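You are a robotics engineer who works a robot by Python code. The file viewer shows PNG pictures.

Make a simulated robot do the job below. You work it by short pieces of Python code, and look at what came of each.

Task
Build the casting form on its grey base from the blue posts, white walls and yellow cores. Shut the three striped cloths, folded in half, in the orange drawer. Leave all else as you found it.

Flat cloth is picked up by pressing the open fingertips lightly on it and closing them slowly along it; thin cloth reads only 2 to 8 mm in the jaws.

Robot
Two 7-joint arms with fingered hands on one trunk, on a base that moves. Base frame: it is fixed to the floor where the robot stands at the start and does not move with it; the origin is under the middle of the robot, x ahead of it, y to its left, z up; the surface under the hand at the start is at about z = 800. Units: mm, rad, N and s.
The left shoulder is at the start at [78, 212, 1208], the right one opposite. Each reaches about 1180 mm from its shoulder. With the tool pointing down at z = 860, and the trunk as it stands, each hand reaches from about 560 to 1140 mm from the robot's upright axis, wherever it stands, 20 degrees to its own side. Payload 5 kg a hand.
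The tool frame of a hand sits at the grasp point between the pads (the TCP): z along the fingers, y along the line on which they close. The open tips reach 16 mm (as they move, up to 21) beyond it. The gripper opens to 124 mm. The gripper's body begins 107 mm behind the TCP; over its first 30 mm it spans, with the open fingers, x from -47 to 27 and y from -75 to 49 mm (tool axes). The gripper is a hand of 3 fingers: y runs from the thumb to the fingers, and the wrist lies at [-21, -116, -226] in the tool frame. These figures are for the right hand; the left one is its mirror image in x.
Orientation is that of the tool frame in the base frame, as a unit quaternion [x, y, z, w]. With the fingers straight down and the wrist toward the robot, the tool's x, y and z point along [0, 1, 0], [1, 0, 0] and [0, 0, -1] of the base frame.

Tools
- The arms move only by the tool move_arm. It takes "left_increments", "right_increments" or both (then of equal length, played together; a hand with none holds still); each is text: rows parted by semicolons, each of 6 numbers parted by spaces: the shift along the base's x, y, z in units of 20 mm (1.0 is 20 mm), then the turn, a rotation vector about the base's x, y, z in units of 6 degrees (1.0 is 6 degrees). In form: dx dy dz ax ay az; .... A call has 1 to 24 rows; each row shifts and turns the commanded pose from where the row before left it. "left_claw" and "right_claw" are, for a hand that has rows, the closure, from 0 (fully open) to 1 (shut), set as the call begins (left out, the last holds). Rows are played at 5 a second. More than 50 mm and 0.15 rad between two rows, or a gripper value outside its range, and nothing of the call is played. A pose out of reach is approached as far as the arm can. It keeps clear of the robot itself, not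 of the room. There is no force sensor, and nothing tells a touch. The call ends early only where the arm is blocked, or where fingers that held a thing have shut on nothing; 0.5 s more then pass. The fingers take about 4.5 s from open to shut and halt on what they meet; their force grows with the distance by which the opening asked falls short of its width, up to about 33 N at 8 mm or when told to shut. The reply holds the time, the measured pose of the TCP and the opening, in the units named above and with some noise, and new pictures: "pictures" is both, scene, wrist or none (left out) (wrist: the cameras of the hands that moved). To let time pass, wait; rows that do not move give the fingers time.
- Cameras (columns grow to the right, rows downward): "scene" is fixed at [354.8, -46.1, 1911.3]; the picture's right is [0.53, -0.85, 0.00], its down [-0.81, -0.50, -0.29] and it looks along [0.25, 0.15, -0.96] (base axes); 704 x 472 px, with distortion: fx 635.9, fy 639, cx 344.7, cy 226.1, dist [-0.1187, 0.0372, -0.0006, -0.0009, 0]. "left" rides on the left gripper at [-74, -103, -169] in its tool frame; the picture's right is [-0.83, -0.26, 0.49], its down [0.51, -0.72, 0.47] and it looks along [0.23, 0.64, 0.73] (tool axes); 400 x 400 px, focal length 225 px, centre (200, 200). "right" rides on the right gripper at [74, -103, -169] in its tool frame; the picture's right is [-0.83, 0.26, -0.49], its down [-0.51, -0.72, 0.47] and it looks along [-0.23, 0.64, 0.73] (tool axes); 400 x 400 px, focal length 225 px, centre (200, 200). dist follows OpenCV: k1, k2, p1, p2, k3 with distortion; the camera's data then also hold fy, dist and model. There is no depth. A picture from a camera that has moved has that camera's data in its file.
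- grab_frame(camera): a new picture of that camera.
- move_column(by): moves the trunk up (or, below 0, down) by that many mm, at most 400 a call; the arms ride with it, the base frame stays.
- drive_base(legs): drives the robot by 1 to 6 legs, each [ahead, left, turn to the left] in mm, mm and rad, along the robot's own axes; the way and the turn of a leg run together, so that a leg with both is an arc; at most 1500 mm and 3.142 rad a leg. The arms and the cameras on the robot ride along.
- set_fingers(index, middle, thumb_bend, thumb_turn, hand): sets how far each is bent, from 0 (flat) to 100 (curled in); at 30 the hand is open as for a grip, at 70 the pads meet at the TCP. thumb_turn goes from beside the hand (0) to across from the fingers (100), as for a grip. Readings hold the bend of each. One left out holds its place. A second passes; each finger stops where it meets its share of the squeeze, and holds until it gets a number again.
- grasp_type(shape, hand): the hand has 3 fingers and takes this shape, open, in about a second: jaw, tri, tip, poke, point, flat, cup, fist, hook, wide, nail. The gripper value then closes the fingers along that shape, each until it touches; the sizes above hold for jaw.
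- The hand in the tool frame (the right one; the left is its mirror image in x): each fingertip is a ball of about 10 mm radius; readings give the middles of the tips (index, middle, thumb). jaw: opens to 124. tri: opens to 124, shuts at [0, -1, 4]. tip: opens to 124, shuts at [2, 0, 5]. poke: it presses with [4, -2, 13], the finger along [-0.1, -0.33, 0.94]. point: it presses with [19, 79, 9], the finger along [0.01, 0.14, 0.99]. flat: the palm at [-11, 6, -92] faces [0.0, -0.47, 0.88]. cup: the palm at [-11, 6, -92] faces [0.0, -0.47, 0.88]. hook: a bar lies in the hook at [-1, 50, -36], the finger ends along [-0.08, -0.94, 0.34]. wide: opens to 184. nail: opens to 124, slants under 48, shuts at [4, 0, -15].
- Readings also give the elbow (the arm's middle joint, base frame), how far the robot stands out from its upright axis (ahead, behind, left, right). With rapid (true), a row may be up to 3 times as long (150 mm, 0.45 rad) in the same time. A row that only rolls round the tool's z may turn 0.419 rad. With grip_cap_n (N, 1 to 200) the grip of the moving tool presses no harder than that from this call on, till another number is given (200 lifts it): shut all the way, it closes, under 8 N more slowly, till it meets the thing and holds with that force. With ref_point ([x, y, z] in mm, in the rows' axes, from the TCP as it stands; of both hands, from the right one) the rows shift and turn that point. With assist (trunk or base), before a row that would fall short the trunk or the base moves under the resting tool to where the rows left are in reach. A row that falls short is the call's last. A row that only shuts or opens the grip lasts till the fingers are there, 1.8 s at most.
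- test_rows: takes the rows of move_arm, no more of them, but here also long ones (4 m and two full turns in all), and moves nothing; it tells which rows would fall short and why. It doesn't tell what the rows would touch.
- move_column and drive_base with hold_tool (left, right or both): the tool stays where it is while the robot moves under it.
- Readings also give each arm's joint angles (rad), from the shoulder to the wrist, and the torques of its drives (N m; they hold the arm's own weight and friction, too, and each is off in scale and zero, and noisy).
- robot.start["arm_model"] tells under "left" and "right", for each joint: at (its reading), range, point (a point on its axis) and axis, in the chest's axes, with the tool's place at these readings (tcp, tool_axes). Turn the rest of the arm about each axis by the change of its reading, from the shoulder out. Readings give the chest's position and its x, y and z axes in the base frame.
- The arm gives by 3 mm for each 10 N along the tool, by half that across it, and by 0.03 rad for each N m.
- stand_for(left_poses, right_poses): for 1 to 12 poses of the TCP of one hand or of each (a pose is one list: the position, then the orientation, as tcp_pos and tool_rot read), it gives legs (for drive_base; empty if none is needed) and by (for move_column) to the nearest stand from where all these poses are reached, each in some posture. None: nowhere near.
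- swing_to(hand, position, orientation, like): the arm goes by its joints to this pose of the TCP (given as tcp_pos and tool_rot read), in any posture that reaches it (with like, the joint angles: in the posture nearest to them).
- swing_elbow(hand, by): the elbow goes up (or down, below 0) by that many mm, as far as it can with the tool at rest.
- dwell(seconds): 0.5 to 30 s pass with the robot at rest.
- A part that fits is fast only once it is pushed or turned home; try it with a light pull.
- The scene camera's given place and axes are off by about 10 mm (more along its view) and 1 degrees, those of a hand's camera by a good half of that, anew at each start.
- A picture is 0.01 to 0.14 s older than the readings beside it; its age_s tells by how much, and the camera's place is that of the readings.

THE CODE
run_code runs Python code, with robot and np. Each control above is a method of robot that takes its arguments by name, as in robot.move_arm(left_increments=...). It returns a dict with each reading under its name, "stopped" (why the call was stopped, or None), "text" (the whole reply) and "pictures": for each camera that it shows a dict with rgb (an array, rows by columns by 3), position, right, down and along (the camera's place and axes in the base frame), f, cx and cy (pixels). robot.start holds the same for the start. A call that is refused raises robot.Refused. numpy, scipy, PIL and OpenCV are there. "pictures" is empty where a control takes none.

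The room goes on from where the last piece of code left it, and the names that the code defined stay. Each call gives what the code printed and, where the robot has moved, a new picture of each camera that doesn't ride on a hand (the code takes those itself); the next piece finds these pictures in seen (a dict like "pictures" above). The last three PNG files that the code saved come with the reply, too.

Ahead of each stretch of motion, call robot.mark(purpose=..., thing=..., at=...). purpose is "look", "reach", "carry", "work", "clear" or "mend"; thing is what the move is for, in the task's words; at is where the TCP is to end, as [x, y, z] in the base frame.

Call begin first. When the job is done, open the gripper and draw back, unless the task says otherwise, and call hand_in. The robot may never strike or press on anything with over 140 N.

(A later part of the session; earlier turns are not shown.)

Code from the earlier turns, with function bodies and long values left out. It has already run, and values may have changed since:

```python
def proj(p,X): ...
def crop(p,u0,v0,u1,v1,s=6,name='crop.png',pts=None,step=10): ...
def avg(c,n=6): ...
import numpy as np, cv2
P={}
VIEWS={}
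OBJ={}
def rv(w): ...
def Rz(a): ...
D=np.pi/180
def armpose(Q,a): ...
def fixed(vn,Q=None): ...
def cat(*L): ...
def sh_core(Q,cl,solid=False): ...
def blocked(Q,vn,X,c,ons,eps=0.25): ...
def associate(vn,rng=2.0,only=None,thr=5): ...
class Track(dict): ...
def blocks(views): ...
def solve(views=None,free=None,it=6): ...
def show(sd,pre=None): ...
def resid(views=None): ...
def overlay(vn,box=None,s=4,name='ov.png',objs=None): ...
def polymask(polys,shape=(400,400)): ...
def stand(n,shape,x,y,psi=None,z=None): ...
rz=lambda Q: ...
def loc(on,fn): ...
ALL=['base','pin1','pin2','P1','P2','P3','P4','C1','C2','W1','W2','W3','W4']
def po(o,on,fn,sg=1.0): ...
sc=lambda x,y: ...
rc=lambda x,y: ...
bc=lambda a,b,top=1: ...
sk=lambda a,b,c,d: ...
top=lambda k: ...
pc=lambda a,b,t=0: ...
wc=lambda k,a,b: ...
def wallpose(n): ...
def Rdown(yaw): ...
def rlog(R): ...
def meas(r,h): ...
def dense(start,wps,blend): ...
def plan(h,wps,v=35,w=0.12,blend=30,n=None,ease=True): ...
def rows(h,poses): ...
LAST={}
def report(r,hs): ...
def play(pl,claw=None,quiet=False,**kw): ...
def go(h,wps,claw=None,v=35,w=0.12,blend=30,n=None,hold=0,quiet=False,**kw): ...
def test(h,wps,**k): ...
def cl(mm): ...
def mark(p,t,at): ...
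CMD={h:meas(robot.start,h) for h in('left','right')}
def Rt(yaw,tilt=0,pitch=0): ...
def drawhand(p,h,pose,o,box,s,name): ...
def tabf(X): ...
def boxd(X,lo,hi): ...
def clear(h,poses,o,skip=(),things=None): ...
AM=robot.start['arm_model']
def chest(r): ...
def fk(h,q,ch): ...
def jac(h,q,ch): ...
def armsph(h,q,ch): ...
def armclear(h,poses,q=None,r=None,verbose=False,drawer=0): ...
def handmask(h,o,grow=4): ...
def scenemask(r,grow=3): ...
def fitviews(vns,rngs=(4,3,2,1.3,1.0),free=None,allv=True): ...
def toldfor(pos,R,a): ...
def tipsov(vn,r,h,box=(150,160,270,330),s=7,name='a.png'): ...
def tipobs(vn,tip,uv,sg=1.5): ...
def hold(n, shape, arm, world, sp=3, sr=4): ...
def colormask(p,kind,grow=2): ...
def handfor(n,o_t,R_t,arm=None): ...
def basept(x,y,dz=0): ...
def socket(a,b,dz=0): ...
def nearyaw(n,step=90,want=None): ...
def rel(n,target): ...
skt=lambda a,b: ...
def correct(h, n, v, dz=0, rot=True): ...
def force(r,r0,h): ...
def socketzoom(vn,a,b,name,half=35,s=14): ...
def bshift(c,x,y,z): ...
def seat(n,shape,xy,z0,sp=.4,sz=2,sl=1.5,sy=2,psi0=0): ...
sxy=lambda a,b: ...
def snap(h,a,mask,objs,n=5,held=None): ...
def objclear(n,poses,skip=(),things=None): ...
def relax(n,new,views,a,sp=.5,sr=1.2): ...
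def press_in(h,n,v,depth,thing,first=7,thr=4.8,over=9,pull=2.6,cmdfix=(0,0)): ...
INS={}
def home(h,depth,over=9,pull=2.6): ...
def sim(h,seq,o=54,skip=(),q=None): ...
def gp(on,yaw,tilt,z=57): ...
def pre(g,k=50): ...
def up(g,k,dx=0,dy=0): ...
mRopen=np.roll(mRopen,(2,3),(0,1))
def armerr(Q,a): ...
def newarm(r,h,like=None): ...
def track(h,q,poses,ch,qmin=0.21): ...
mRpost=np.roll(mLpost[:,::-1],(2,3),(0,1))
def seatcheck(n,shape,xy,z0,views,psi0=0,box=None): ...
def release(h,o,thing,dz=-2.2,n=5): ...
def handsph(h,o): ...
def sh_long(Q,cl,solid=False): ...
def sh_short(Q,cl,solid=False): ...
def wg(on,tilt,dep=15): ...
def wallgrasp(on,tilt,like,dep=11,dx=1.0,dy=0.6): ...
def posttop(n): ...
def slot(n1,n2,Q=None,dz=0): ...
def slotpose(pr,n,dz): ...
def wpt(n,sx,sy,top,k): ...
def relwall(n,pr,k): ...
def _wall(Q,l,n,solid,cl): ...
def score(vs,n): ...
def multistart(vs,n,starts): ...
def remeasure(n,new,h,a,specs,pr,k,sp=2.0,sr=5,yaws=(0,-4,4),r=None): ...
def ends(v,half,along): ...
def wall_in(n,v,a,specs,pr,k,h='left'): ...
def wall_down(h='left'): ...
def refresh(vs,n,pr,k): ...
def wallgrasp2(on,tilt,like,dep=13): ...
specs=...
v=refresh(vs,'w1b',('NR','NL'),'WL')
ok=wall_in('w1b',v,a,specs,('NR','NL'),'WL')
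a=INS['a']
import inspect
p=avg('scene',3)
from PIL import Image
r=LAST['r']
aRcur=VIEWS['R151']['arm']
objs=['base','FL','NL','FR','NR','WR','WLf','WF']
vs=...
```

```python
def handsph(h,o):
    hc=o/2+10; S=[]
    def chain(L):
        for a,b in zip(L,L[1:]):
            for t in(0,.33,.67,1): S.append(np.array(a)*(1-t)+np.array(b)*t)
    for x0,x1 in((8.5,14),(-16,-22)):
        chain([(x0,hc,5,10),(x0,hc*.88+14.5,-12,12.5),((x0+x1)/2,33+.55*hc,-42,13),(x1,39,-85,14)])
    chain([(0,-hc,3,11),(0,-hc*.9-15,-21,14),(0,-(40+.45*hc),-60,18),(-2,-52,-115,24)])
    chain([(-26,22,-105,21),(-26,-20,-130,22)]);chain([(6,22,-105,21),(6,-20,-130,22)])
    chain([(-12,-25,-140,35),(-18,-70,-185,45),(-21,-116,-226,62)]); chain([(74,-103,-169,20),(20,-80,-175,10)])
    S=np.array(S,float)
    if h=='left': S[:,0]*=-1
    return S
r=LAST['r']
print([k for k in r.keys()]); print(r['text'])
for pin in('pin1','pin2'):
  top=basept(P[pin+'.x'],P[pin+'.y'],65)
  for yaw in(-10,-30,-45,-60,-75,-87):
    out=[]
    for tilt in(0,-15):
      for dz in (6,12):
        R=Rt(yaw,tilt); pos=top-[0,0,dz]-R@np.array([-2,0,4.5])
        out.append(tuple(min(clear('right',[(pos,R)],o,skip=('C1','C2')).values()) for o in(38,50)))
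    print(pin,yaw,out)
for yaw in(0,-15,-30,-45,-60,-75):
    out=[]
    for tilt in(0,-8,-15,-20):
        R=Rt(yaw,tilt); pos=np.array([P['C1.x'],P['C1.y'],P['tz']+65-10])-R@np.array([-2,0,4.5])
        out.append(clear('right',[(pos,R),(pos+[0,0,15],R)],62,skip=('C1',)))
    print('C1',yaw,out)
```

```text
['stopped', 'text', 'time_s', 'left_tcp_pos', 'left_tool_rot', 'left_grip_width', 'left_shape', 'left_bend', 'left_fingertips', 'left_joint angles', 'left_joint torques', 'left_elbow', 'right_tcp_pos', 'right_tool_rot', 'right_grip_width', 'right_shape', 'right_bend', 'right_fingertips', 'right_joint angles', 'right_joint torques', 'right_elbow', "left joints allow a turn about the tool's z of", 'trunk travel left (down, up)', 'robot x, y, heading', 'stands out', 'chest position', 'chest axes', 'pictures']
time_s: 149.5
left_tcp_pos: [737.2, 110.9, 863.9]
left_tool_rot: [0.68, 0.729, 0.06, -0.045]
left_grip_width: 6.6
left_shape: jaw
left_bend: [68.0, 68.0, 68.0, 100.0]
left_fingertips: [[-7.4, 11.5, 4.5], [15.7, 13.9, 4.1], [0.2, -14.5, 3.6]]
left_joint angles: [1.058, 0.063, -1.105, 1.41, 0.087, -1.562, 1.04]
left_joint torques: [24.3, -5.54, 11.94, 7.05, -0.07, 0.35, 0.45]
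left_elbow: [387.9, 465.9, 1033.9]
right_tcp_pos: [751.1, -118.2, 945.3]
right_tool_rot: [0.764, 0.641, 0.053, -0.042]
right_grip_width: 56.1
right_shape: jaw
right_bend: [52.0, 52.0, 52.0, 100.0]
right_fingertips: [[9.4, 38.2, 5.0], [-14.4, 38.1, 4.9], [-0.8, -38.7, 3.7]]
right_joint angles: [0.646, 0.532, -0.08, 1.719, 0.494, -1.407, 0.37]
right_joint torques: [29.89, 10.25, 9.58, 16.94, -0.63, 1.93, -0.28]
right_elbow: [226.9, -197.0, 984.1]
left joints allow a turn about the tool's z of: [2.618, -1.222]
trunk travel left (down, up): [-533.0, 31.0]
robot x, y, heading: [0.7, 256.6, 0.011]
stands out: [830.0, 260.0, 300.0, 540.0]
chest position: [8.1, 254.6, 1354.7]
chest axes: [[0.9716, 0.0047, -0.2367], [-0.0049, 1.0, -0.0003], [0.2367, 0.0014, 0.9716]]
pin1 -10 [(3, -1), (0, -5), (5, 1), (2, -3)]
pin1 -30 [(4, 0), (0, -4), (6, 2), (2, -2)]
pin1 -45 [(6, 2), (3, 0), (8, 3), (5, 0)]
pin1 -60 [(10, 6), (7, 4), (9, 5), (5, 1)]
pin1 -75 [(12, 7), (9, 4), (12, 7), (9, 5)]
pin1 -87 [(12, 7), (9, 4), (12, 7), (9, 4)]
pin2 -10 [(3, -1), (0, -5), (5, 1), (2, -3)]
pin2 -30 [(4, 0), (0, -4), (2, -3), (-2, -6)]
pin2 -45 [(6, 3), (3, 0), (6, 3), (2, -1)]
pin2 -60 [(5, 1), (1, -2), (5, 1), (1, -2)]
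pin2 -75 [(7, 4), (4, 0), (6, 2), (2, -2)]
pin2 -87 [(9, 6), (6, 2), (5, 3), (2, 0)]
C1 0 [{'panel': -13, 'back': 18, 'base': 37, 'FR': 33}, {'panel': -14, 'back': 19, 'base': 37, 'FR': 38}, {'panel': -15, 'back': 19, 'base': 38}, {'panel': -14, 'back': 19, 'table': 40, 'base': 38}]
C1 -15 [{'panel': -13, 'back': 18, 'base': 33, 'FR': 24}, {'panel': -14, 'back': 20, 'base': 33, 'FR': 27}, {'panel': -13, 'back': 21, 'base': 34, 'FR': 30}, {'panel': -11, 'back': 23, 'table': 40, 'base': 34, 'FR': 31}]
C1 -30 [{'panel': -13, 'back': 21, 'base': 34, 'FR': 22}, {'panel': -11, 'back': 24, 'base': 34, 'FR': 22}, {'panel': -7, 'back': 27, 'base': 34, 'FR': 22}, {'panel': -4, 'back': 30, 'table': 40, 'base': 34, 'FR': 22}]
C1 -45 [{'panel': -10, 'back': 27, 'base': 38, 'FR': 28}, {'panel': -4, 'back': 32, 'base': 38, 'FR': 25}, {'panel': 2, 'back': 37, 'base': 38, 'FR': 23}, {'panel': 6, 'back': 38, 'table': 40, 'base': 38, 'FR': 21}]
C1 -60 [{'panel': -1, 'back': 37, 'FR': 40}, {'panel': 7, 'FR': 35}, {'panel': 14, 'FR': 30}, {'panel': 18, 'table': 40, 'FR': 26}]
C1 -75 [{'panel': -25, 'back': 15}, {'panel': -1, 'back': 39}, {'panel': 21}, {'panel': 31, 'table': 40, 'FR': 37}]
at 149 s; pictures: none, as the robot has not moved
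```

```python
def coregrip(xyz_top,yaw,tilt,dz=10):
    R=Rt(yaw,tilt); return (np.array(xyz_top)-[0,0,dz]-R@np.array([-2,0,4.5]),R)
topC=lambda n:np.array([P[n+'.x'],P[n+'.y'],P['tz']+65])
topP=lambda n:basept(P[n+'.x'],P[n+'.y'],65)
for yaw,tilt in((-62,-15),(-68,-15),(-72,-17)):
    print('---',yaw,tilt)
    g=coregrip(topC('C1'),yaw,tilt); i1=coregrip(topP('pin1'),yaw,tilt); g2=coregrip(topC('C2'),yaw,-5); i2=coregrip(topP('pin2'),yaw,-5)
    sim('right',[('toC1',[up(g,62,-25,0),up(g,30,-6,0),g]),('carry',[up(g,60,-20,0),up(g,105,-70,30),up(i1,75),up(i1,20)]),('in',[i1]),('toC2',[up(i1,55),up(g2,75),g2]),('carry',[up(g2,105),up(i2,75),up(i2,20)]),('in',[i2])],o=58,skip=('C1','C2'))
    print(test('right',plan('right',[up(g,62,-25,0),up(g,30,-6,0),g])) if False else '')
print(AM['right']['range'])
import inspect; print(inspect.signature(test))
```

```text
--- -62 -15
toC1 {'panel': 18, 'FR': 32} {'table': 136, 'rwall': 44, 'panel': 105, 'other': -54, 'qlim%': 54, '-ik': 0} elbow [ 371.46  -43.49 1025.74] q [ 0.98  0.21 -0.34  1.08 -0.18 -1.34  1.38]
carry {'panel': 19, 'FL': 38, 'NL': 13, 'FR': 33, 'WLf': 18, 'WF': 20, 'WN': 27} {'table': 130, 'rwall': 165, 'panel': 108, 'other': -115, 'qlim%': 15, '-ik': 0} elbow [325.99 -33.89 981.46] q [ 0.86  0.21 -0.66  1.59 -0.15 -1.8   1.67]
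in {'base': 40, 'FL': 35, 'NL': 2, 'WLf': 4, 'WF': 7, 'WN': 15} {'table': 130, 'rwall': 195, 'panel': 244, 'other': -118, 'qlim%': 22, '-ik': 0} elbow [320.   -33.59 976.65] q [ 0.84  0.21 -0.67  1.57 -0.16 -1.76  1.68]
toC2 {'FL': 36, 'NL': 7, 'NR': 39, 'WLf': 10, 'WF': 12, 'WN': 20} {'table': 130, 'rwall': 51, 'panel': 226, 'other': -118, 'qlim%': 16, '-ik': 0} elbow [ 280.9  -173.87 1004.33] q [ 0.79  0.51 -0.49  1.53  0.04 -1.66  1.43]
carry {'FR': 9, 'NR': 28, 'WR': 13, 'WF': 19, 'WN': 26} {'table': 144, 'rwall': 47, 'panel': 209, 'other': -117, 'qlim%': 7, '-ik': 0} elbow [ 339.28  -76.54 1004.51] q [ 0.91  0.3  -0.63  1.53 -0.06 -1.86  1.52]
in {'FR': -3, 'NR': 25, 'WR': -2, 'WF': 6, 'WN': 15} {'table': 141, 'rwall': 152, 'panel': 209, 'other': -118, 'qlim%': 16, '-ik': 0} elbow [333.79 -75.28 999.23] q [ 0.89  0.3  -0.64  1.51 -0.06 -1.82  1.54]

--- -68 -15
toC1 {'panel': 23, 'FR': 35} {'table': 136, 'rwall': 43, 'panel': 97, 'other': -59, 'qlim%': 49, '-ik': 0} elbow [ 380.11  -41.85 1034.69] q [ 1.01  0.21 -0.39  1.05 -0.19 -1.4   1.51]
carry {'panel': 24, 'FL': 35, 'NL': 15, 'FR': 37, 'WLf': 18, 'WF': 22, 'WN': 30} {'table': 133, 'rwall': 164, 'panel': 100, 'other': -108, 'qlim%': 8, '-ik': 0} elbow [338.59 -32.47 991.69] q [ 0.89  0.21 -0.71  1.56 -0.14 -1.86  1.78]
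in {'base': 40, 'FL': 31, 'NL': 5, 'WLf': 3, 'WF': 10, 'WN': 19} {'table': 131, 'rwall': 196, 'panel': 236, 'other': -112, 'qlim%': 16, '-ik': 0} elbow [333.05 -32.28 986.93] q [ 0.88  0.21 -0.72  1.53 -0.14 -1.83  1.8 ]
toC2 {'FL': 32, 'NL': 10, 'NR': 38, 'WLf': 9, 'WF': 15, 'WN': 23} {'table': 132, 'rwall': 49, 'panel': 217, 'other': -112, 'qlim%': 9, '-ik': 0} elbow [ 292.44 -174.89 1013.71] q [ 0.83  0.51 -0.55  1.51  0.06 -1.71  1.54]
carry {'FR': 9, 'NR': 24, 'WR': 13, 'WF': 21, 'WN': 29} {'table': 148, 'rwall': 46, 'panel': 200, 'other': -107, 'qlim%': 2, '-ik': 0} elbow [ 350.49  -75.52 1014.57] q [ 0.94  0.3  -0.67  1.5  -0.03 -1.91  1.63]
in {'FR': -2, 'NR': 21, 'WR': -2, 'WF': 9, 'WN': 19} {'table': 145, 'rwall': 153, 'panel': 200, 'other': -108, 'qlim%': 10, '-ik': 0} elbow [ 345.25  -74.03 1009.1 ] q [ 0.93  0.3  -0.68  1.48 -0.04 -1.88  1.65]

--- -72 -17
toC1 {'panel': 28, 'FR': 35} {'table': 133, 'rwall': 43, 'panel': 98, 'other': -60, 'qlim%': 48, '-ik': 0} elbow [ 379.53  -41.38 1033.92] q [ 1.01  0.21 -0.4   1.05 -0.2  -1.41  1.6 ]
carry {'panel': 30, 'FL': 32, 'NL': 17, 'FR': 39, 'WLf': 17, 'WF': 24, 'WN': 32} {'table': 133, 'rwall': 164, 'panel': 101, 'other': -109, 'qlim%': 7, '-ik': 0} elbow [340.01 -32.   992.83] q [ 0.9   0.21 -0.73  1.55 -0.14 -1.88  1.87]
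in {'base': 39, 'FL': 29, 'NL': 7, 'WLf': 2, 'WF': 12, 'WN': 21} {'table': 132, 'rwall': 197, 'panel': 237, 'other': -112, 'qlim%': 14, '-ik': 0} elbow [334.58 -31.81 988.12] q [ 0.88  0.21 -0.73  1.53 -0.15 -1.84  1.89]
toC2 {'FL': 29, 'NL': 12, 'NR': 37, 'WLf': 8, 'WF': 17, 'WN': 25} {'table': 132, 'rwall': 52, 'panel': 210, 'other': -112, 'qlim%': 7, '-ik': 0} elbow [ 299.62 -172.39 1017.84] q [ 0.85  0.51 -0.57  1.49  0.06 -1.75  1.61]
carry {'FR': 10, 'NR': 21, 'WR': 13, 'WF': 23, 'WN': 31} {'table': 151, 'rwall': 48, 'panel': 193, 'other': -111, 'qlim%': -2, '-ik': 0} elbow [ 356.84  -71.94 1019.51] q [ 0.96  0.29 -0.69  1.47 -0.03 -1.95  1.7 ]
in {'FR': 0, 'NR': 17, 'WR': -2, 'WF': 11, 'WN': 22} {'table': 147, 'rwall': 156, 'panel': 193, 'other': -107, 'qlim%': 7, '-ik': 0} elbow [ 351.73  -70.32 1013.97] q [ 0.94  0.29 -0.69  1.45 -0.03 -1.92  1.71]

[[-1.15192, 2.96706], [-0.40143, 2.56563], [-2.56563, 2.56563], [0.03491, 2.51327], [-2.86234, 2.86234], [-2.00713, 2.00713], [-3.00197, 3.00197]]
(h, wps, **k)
at 149 s; pictures: none, as the robot has not moved
```

```python
def mutual(pl,r=None,op={'left':40,'right':60}):
    r=r or LAST['r']; ch=chest(r); n=max(len(v) for v in pl.values()); S={}
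    for h in('left','right'):
        ps=list(pl.get(h,[CMD[h]])); ps=ps+[ps[-1]]*(n-len(ps)); o=track(h,r[h+'_joint angles'],ps,ch); H=handsph(h,op[h])
        S[h]=[np.vstack([armsph(h,q,ch),np.c_[p[0]+H[:,:3]@p[1].T,H[:,3]]]) for (q,_),p in zip(o,ps)]
    return [round(float((np.linalg.norm(A[:,None,:3]-B[None,:,:3],axis=2)-A[:,None,3]-B[None,:,3]).min())) for A,B in zip(S['left'],S['right'])]
c=bshift(CMD['left'],0,0,3.5); save=CMD['left']; CMD['left']=c
for tgt in [((690,430,915),Rt(-35,10)),((670,450,915),Rt(-30,15)),((700,450,915),Rt(-20,20))]:
    LV=(np.array(tgt[0],float),tgt[1])
    pL=plan('left',[(c[0]-c[1][:,2]*50,c[1]),(c[0]+[-10,90,70],Rt(-5,0)),LV],v=35)
    g=coregrip(topC('C1'),-62,-15,8); i1=coregrip(topP('pin1'),-62,-15,8)
    pR=[CMD['right']]*4+plan('right',[up(g,62,-25,0),up(g,35,-8,0)],v=25,w=.11)
    print(len(pL),len(pR),mutual({'left':pL,'right':pR}))
    print(clear('left',pL[3:],28),clear('right',pR,60)); armclear('left',pL)
    sv=CMD['right']; CMD['right']=pR[-1]; pR2=pR+plan('right',[g,up(g,60,-20,0),up(g,105,-70,30),up(i1,75),up(i1,20),i1]); CMD['right']=sv
    print(mutual({'left':pL,'right':pR2})[-10:])
CMD['left']=save
```

```text
13 15 [65, 48, 72, 111, 149, 186, 224, 260, 277, 298, 322, 338, 332, 326, 325]
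{'NL': 32, 'WN': 39} {'panel': 19, 'C1': 21, 'FR': 35}
{'table': 236, 'rwall': 321, 'panel': 256, 'other': 47, 'qlim%': 52, '-ik': 0} elbow [ 313.19  835.91 1242.74] q [ 1.45  0.95 -1.55  1.75  1.33 -0.68  0.26]
[320, 308, 283, 256, 229, 202, 171, 146, 132, 126]
13 15 [65, 48, 77, 120, 161, 200, 240, 276, 297, 322, 350, 364, 359, 353, 352]
{'NL': 31} {'panel': 19, 'C1': 21, 'FR': 35}
{'table': 237, 'rwall': 321, 'panel': 275, 'other': 47, 'qlim%': 52, '-ik': 0} elbow [ 285.68  855.89 1243.44] q [ 1.42  1.02 -1.54  1.79  1.37 -0.64  0.32]
[349, 335, 309, 281, 254, 228, 199, 173, 160, 155]
13 15 [65, 48, 76, 118, 158, 195, 232, 272, 302, 327, 354, 375, 371, 364, 362]
{'NL': 32} {'panel': 19, 'C1': 21, 'FR': 35}
{'table': 237, 'rwall': 321, 'panel': 259, 'other': 47, 'qlim%': 52, '-ik': 0} elbow [ 290.17  849.39 1231.54] q [ 1.38  0.99 -1.49  1.73  1.31 -0.62  0.51]
[360, 348, 322, 289, 256, 222, 189, 173, 168, 163]
at 149 s; pictures: none, as the robot has not moved
```

```python
c=release('left',28,'white wall',3.5,n=4)
LV=(np.array([690,385,915.]),Rt(-25,12))
pL=plan('left',[(c[0]-c[1][:,2]*50,c[1]),(c[0]+[-10,90,70],Rt(-5,0)),LV],v=35)
g=coregrip(topC('C1'),-62,-15,8)
gt=toldfor(g[0],g[1],aRcur)
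pR=[CMD['right']]*4+plan('right',[up(gt,62,-25,0),up(gt,35,-8,0)],v=25,w=.11)
pL=pL+[pL[-1]]*(len(pR)-len(pL))
print(mutual({'left':pL,'right':pR}))
mark('reach','yellow core',gt[0])
r=play({'left':pL,'right':pR},{'right':cl(60)})
print(r['right_joint angles'],r['right_elbow'],r['left_elbow'])
Image.fromarray(np.hstack([avg('left',3)['rgb'],avg('right',3)['rgb']]).astype(np.uint8)).resize((1600,800)).save('lr.png')
```

```text
open 26.4
[65, 48, 78, 121, 162, 202, 243, 278, 299, 316, 323, 314, 296, 290, 288]
t=154.2 left pos [690.  385.7 915.2] err [0.  0.7 0.2] rot [ 0.06 -0.24  0.23] w 27.4 elbow [270.0, 769.0, 1065.9]
   q [0.883, 0.733, -0.777, 1.812, 0.925, -1.089, 0.382] tq [23.93, 9.78, 20.86, 7.64, -0.05, 1.34, 0.38] tips [[-7.9, 23.4, 5.4], [15.4, 24.6, 4.0], [-0.3, -25.9, 4.3]]
t=154.2 right pos [922.7 -33.6 896.3] err [ 0.4  -0.3   0.94] rot [-0.11  0.18  0.01] w 59.7 elbow [371.9, -45.2, 1024.9]
   q [0.981, 0.211, -0.311, 1.169, -0.176, -1.428, 1.337] tq [42.88, 2.21, 5.51, 19.0, -1.55, 1.48, -0.27] tips [[9.3, 39.4, 5.5], [-15.5, 40.2, 4.6], [0.4, -41.3, 2.7]]
[0.981, 0.211, -0.311, 1.169, -0.176, -1.428, 1.337] [371.9, -45.2, 1024.9] [270.0, 769.0, 1065.9]
at 154 s; pictures: scene, lr.png
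```

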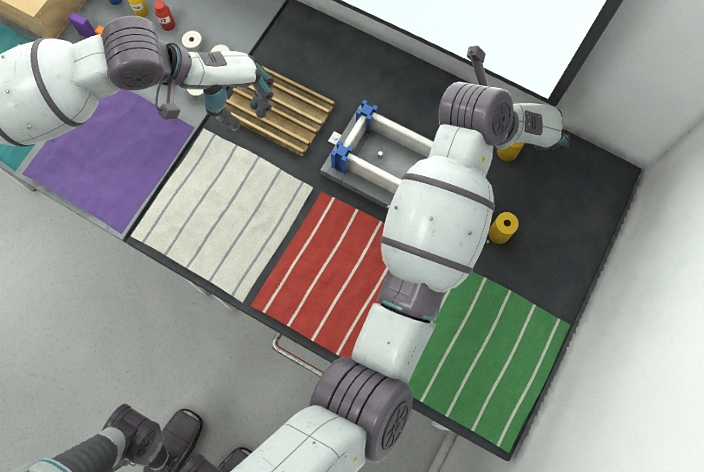

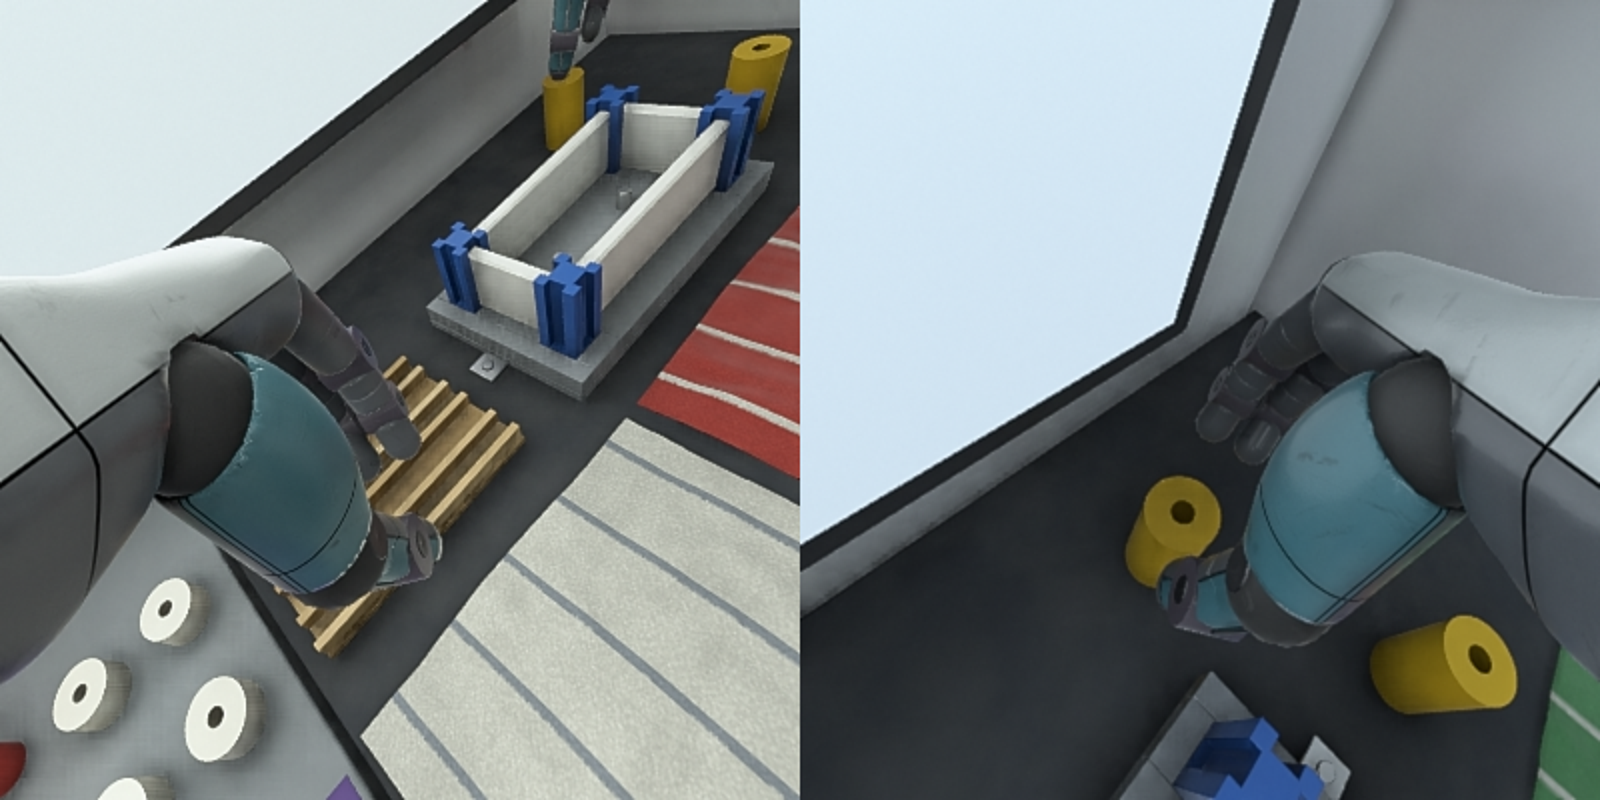

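```python
r=LAST['r']; FORM=['base','FL','NL','FR','NR','WR','WLf','WF','WN']
aR=newarm(r,'right',aRcur); aL=newarm(r,'left',a)
vR=snap('right',aR,mRopen,['C1','C2','base','FR']); vL=snap('left',aL,VIEWS['L3']['mask'],FORM+['C2','pin2'])
sd=fitviews([vR,vL],rngs=(6,4,3,2,1.3,1),allv=False); show(sd,[aR,aL,'C1'])
o1=overlay(vR,(100,180,400,400),4,'ov.png'); o2=overlay(vL,(190,0,400,220),5,'ov2.png')
pos,R=armpose(P,aR); print((topC('C1')-pos)@R)
```

```text
aL157.a -0.09(0.03); aL157.b 0.26(0.05); aL157.c 0.05(0.02); aL157.x -0.33(0.17); aL157.y 0.51(0.10); aL157.z -1.56(0.26); aR156.a 0.02(0.07); aR156.b 0.02(0.06); aR156.c -0.12(0.03); aR156.x 0.37(0.07); aR156.y -0.44(0.09); aR156.z 0.27(0.17)
[-2.5   2.6  32.65]
at 154 s; pictures: ov.png, ov2.png
```

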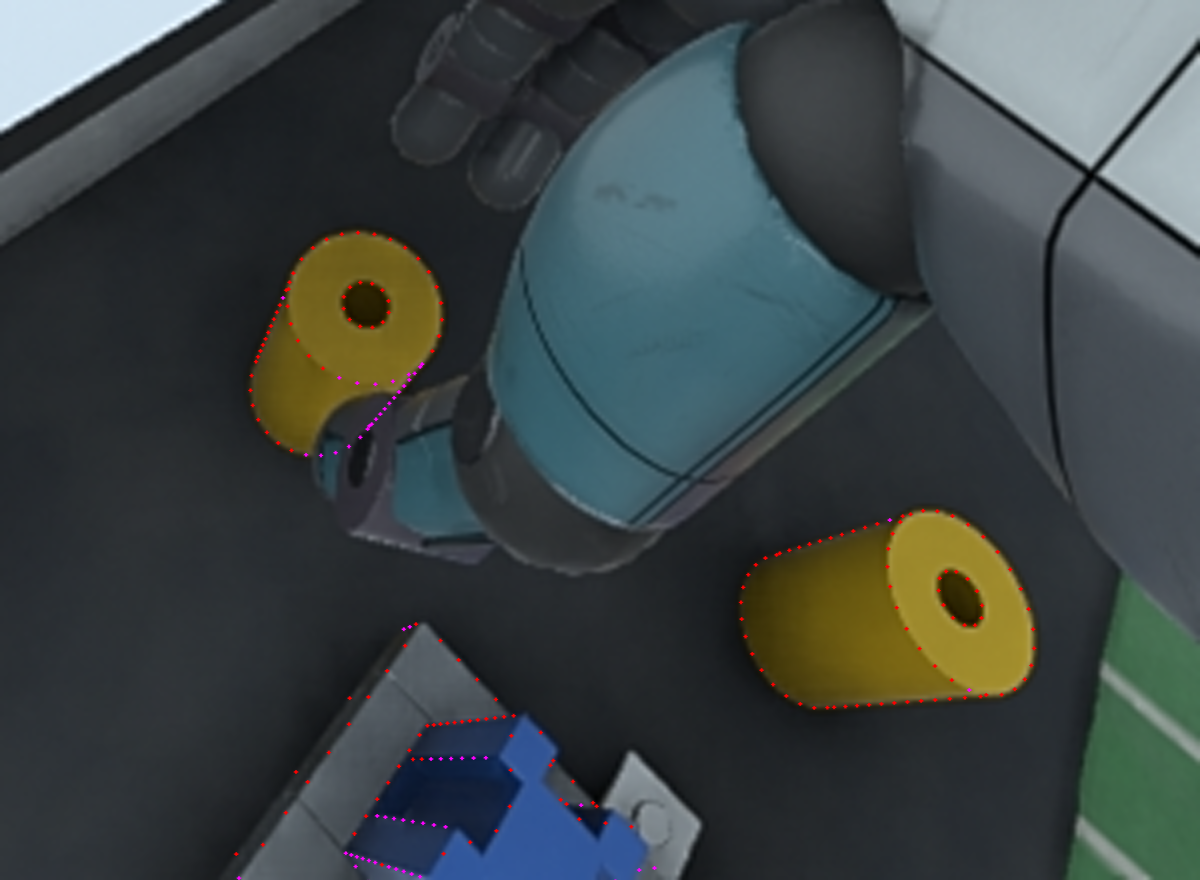

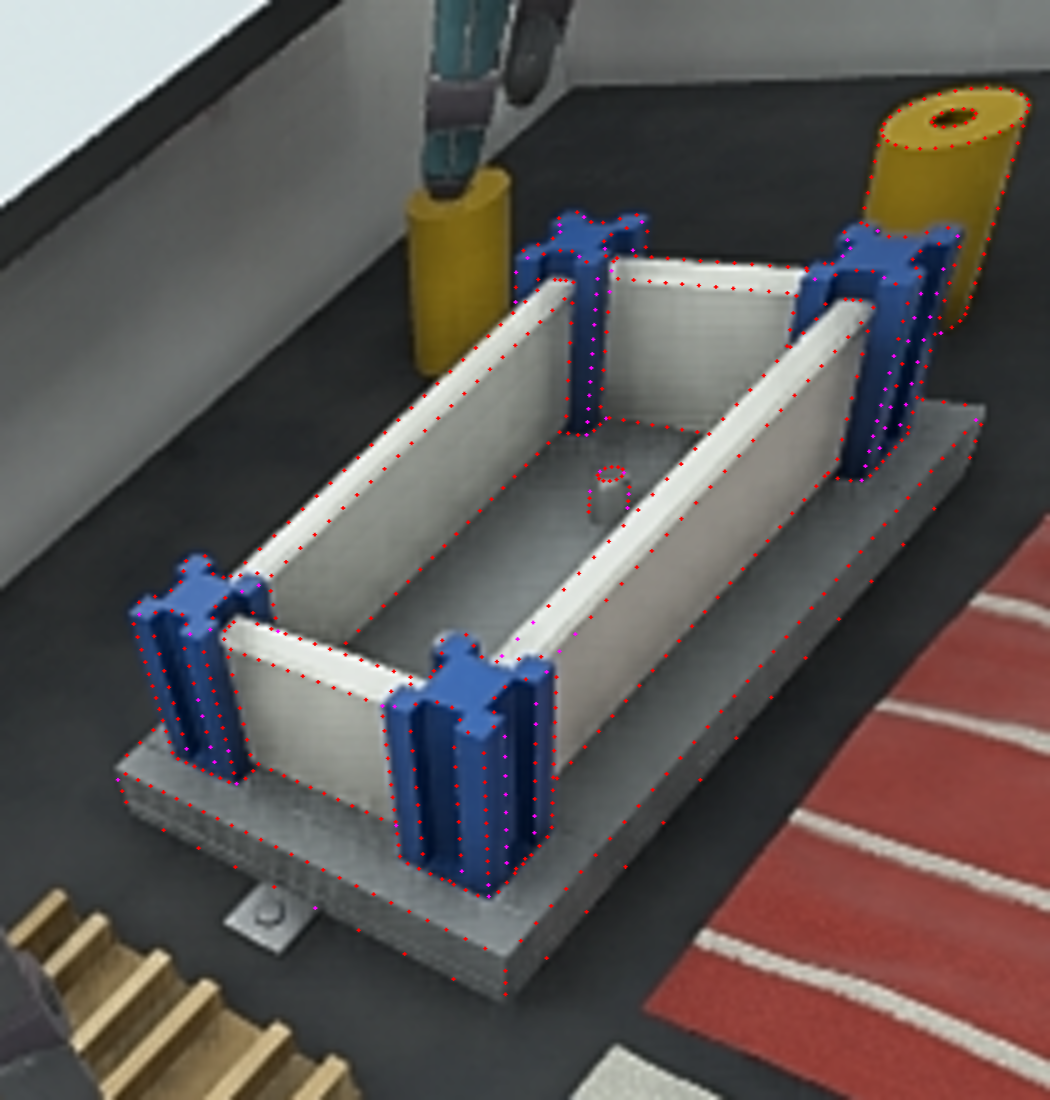

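```python
def coregrip(xyz_top,yaw,tilt,dz=10):
    R=Rt(yaw,tilt); return (np.array(xyz_top)-[0,0,dz]-R@np.array([-2,0.5,4.5]),R)
g=coregrip(topC('C1'),-62,-15,9.5); gt=toldfor(g[0],g[1],aR)
gt=(gt[0]-[0.3,-0.2,0.6],gt[1])
mark('reach','yellow core',gt[0])
r=go('right',[up(gt,14,-1,0),gt],claw=cl(54),v=14,quiet=True)
r=play({'right':[gt]*5},{'right':cl(25)},grip_cap_n=18)
Image.fromarray(np.hstack([avg('left',3)['rgb'],avg('right',3)['rgb']]).astype(np.uint8)).resize((1600,800)).save('lr.png')
```

```text
t=157.4 right pos [929.3 -32.2 858.9] err [ 0.04 -0.13  0.05] rot [ 0.01  0.24 -0.13] w 31.4 elbow [371.9, -36.8, 1022.8]
   q [0.977, 0.194, -0.314, 1.086, -0.194, -1.349, 1.363] tq [44.31, 2.18, 5.62, 19.52, -1.53, 1.23, -0.26] tips [[7.7, 25.9, 5.0], [-16.4, 24.1, 4.2], [0.2, -26.4, 2.6]]
at 157 s; pictures: scene, lr.png
```

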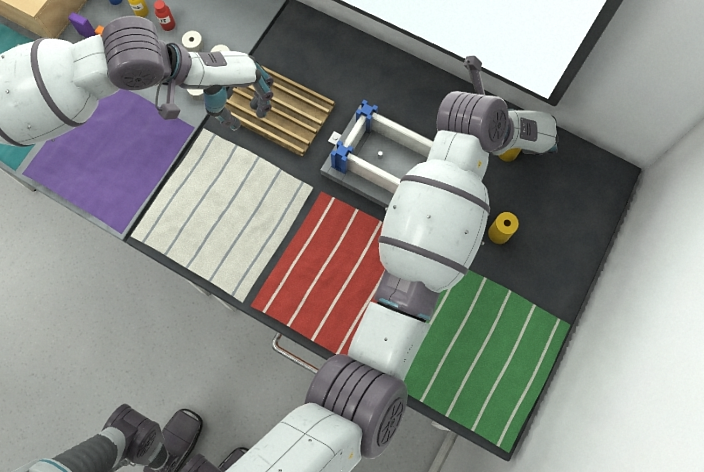

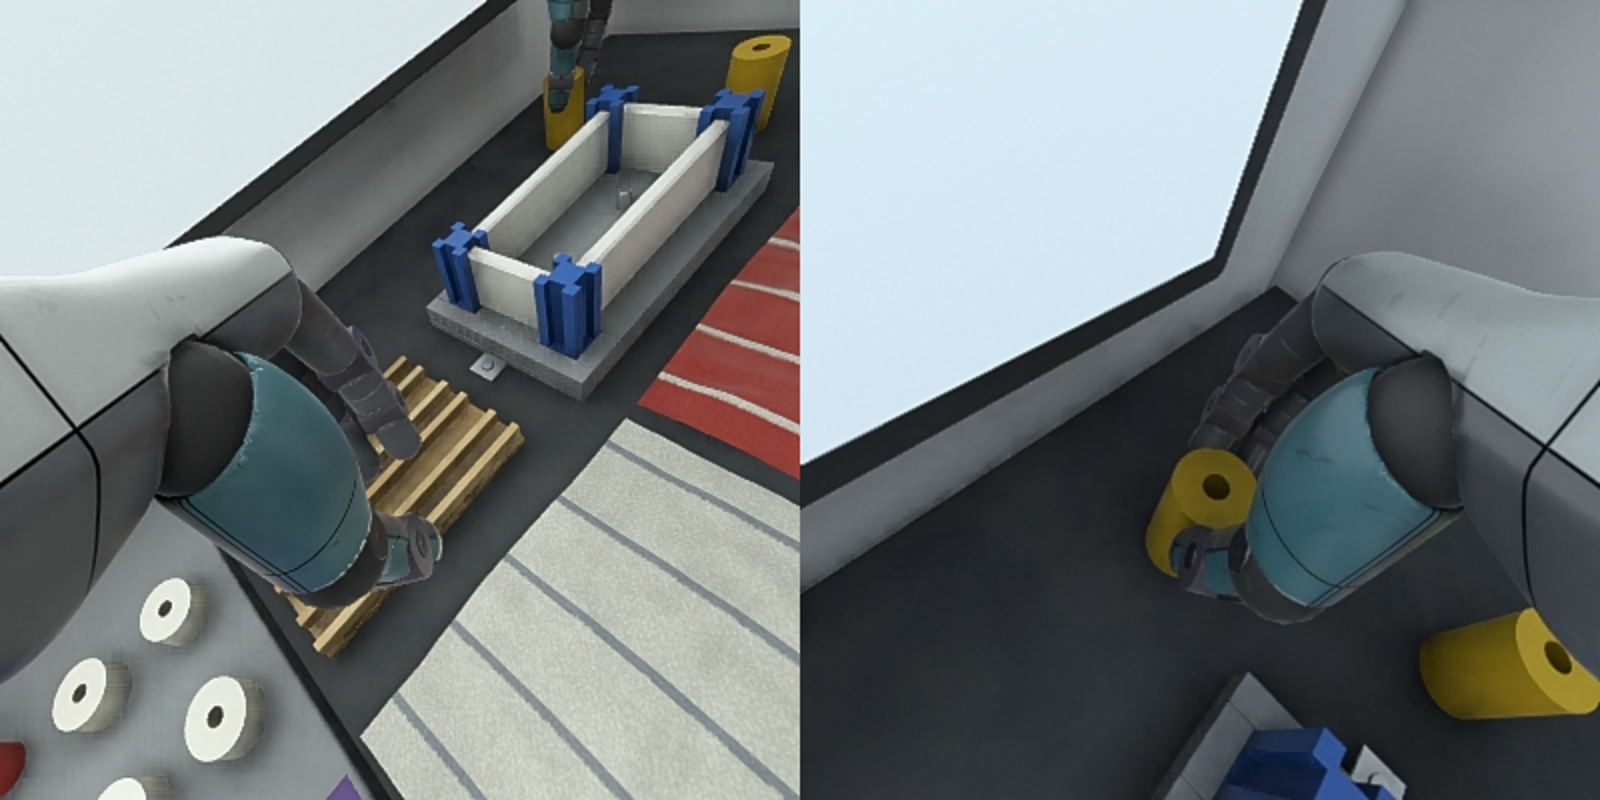

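```python
r=LAST['r']; aR2=newarm(r,'right',aR)
pR_=avg('right',5)
crop(pR_,160,195,260,305,9,'crop.png')
print(mRpost.shape,mRpost.dtype,mRpost.mean())
```

```text
(400, 400) bool 0.22001875
at 157 s; pictures: crop.png
```

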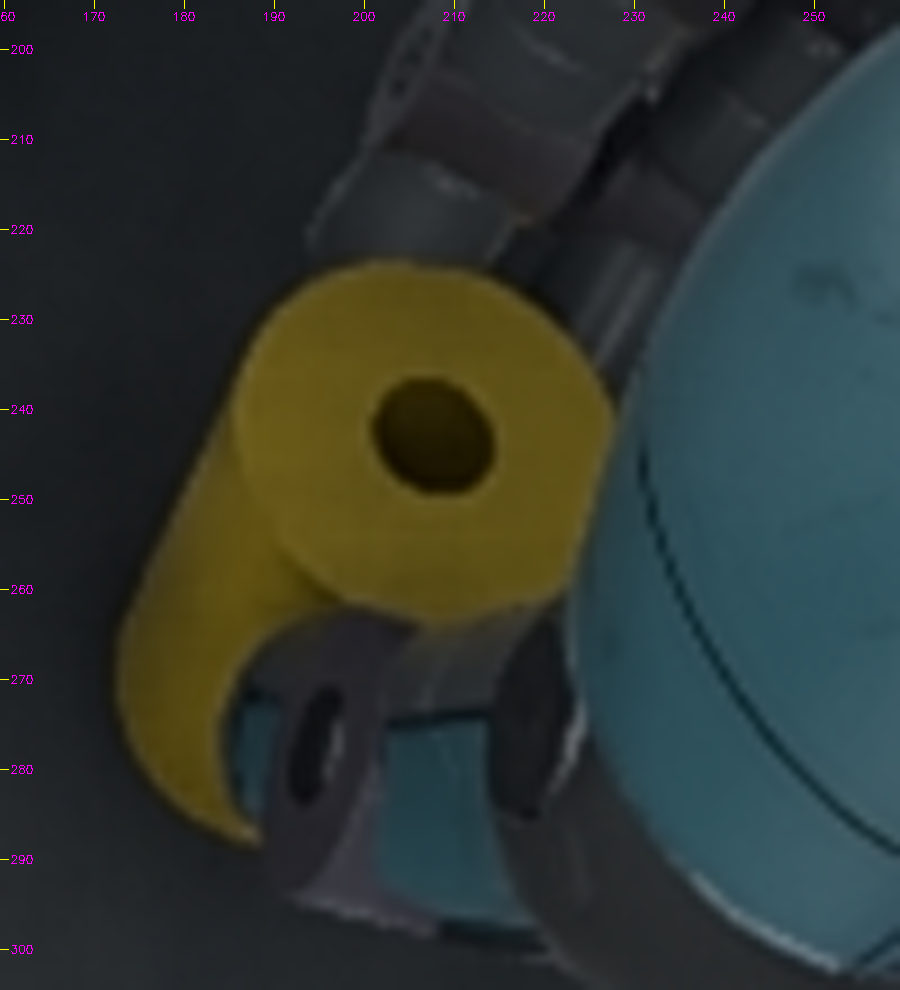

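```python
m=np.zeros((400,400),np.uint8)
cv2.fillPoly(m,[np.array([(400,145),(330,140),(290,124),(258,128),(250,148),(215,172),(200,200),(197,208),(225,218),(232,228),(226,240),(220,258),(208,261),(196,259),(186,263),(181,275),(184,288),(188,298),(215,304),(240,314),(265,312),(300,286),(330,290),(400,390)])],1)
cv2.fillPoly(m,[np.array([(197,208),(191,222),(200,221),(216,222),(232,232),(232,215)])],1)
mRcore=m>0
hold('hC1',sh_core,aR2,OBJ['C1']['pose'](P,None),2,2.5)
v1=snap('right',aR2,mRcore,['hC1','C2','base','FR'],held='hC1')
sd=fitviews([v1],free=[aR2,'hC1'],rngs=(4,3,2,1.3,1),allv=False); show(sd,['hC1'])
o,Ro=OBJ['hC1']['pose'](P,None); print(o,Ro[:,2],P['C1.x'],P['C1.y'],P['tz'])
overlay(v1,(160,195,260,305),8,'ov.png')
ALL.remove('C1')
ob,Rb=OBJ['base']['pose'](P,None)
def corepose(n,pin,dz,yaw_add=0):
    o,Ro=OBJ[n]['pose'](P,None); z=Ro[:,2]; ax=np.cross(z,Rb[:,2]); Rn=Rz(yaw_add*D)@rv(ax)@Ro
    return handfor(n,basept(P[pin+'.x'],P[pin+'.y'],dz),Rn)
t30=corepose('hC1','pin1',28,-2)
g0=CMD['right']
wps=[up(g0,55,-15,0),up(g0,100,-55,25),up(t30,52,15,-25),up(t30,35),t30]
pl=plan('right',wps,v=28,blend=25)
print(len(pl),clear('right',pl,36),objclear('hC1',pl)); armclear('right',pl)
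```

```text
hC1.a 0.84(0.29); hC1.b 1.19(0.24); hC1.c 0.01(2.50); hC1.x 0.18(0.18); hC1.y -0.92(0.48); hC1.z -0.59(0.77)
[928.62 -35.49 800.35] [ 0.02 -0.02  1.  ] 929.3837951298486 -35.54678241847557 800.1768511018596
15 {'panel': 20, 'FL': 38, 'NL': 21, 'FR': 36, 'WLf': 27, 'WF': 30, 'WN': 35} {'base': 18.4, 'FR': 17.1, 'WR': 27.1, 'WLf': 29.1, 'WF': 20.8, 'WN': 20.0}
{'table': 130, 'rwall': 168, 'panel': 109, 'other': 92, 'qlim%': 13, '-ik': 0} elbow [332.61 -33.17 985.06] q [ 0.88  0.21 -0.69  1.6  -0.16 -1.83  1.71]
at 157 s; pictures: ov.png
```

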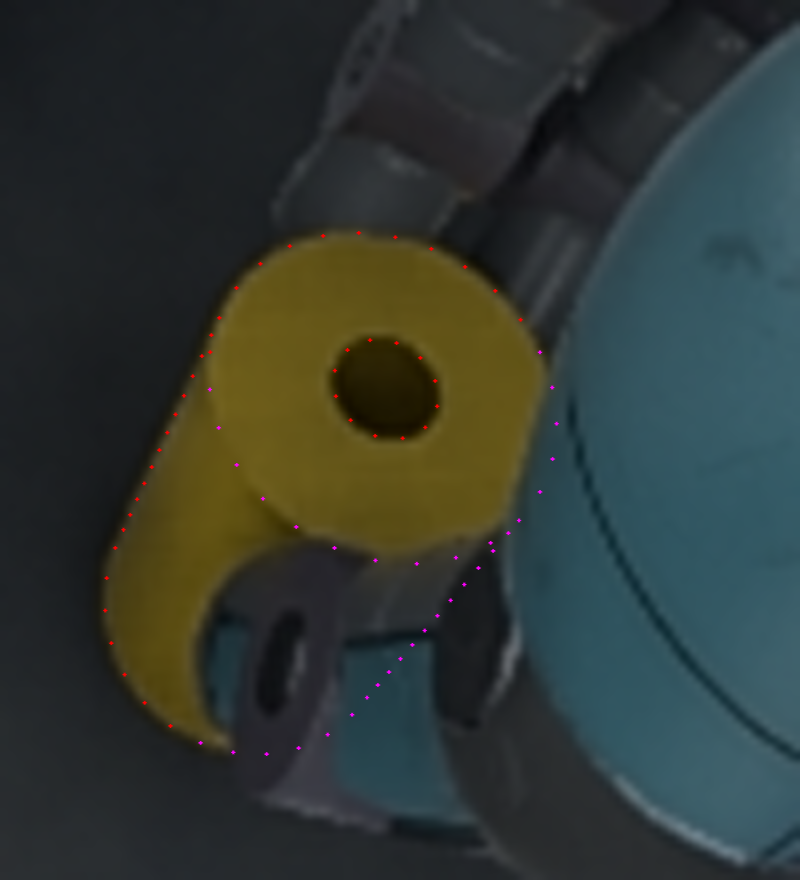

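```python
mark('carry','yellow core',t30[0])
r=play({'right':pl})
Image.fromarray(np.hstack([avg('left',3)['rgb'],avg('right',3)['rgb']]).astype(np.uint8)).resize((1600,800)).save('lr.png')
```

```text
t=160.9 right pos [780.1 167.8 909.9] err [0.53 0.42 0.04] rot [ 0.06 -0.17  0.05] w 31.4 elbow [307.1, 16.2, 959.8]
   q [0.792, 0.096, -0.534, 1.593, -0.332, -1.791, 1.564] tq [35.79, -3.49, 5.79, 18.73, -1.88, 1.22, -0.13] tips [[7.7, 25.9, 5.0], [-16.4, 24.1, 4.2], [0.2, -26.4, 2.6]]
at 161 s; pictures: scene, lr.png
```

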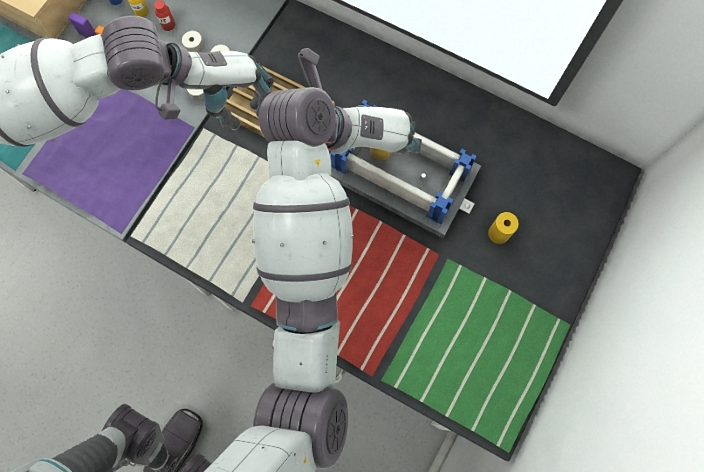

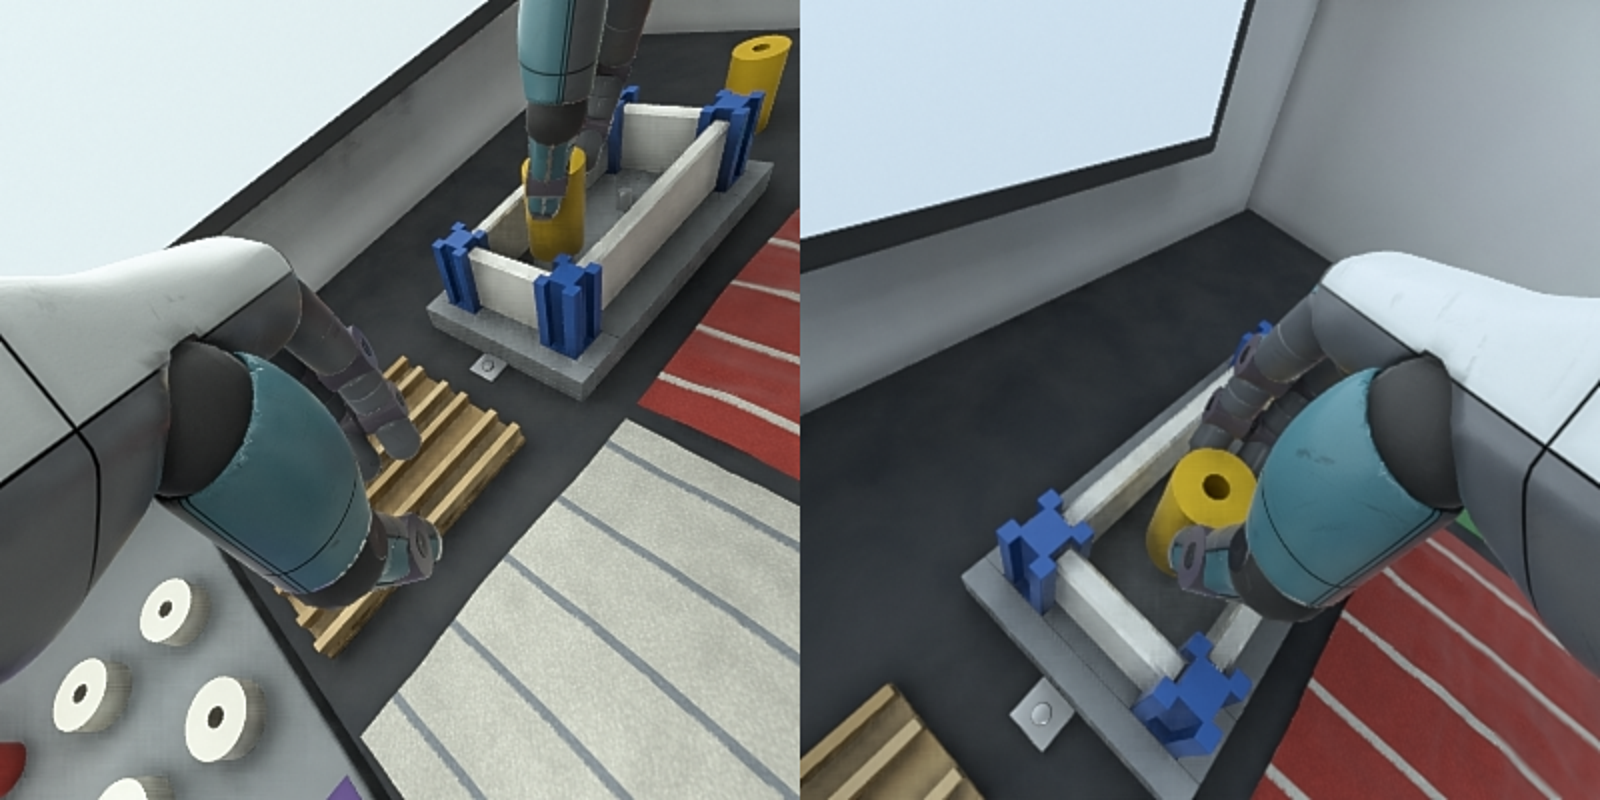

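```python
def handmask(cam,h,r,arm,grow=2,upto=None):
    # region of picture 'cam' covered by hand h (sphere model)
    p=fixed(cam) if isinstance(cam,str) else cam
    m=np.zeros(p['rgb'].shape[:2],np.uint8); H=handsph(h,r[h+'_grip_width']); po_,Ro=armpose(P,arm); X=po_+H[:,:3]@Ro.T
    uv=proj(p,X); d=(X-p['position'])@p['along']
    for (u,v),rr,dd in zip(uv,H[:,3],d):
        if dd>30 and abs(u)<3000 and abs(v)<3000: cv2.circle(m,(int(u),int(v)),int(rr*p['f']/dd+grow),1,-1)
    return m>0
mL=VIEWS['L3']['mask'].copy().astype(np.uint8)
cv2.fillPoly(mL,[np.array([(256,0),(330,0),(312,45),(306,75),(296,88),(293,72),(286,74),(284,96),(279,111),(264,111),(262,85),(258,50)])],1)
aR3,vs,_=remeasure('hC1','hC1b','right',aR2,[('right',None,mRcore,FORM),('left',aL,mL>0,FORM+['C2'])],None,None,sp=1,sr=2,yaws=(0,))
v=rel('hC1b',lambda Q:(Q['pin1.x'],Q['pin1.y'],Q['BH']))
overlay(vs[0],(70,150,290,400),4,'ov.png'); overlay(vs[1],(205,30,390,205),6,'ov2.png')
```

```text
hC1b.a -0.41(0.22); hC1b.b -0.20(0.20); hC1b.c -0.02(2.00); hC1b.x -0.06(0.13); hC1b.y 0.16(0.22); hC1b.z 0.51(0.33)
score 49.5085592997046
rel xyz, lean x y, yaw [ 1.61 -0.19 27.68 -0.39  0.47 -4.83] sd [0.2  0.27 0.31 0.2  0.23 2.  ]
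at 161 s; pictures: ov.png, ov2.png
```

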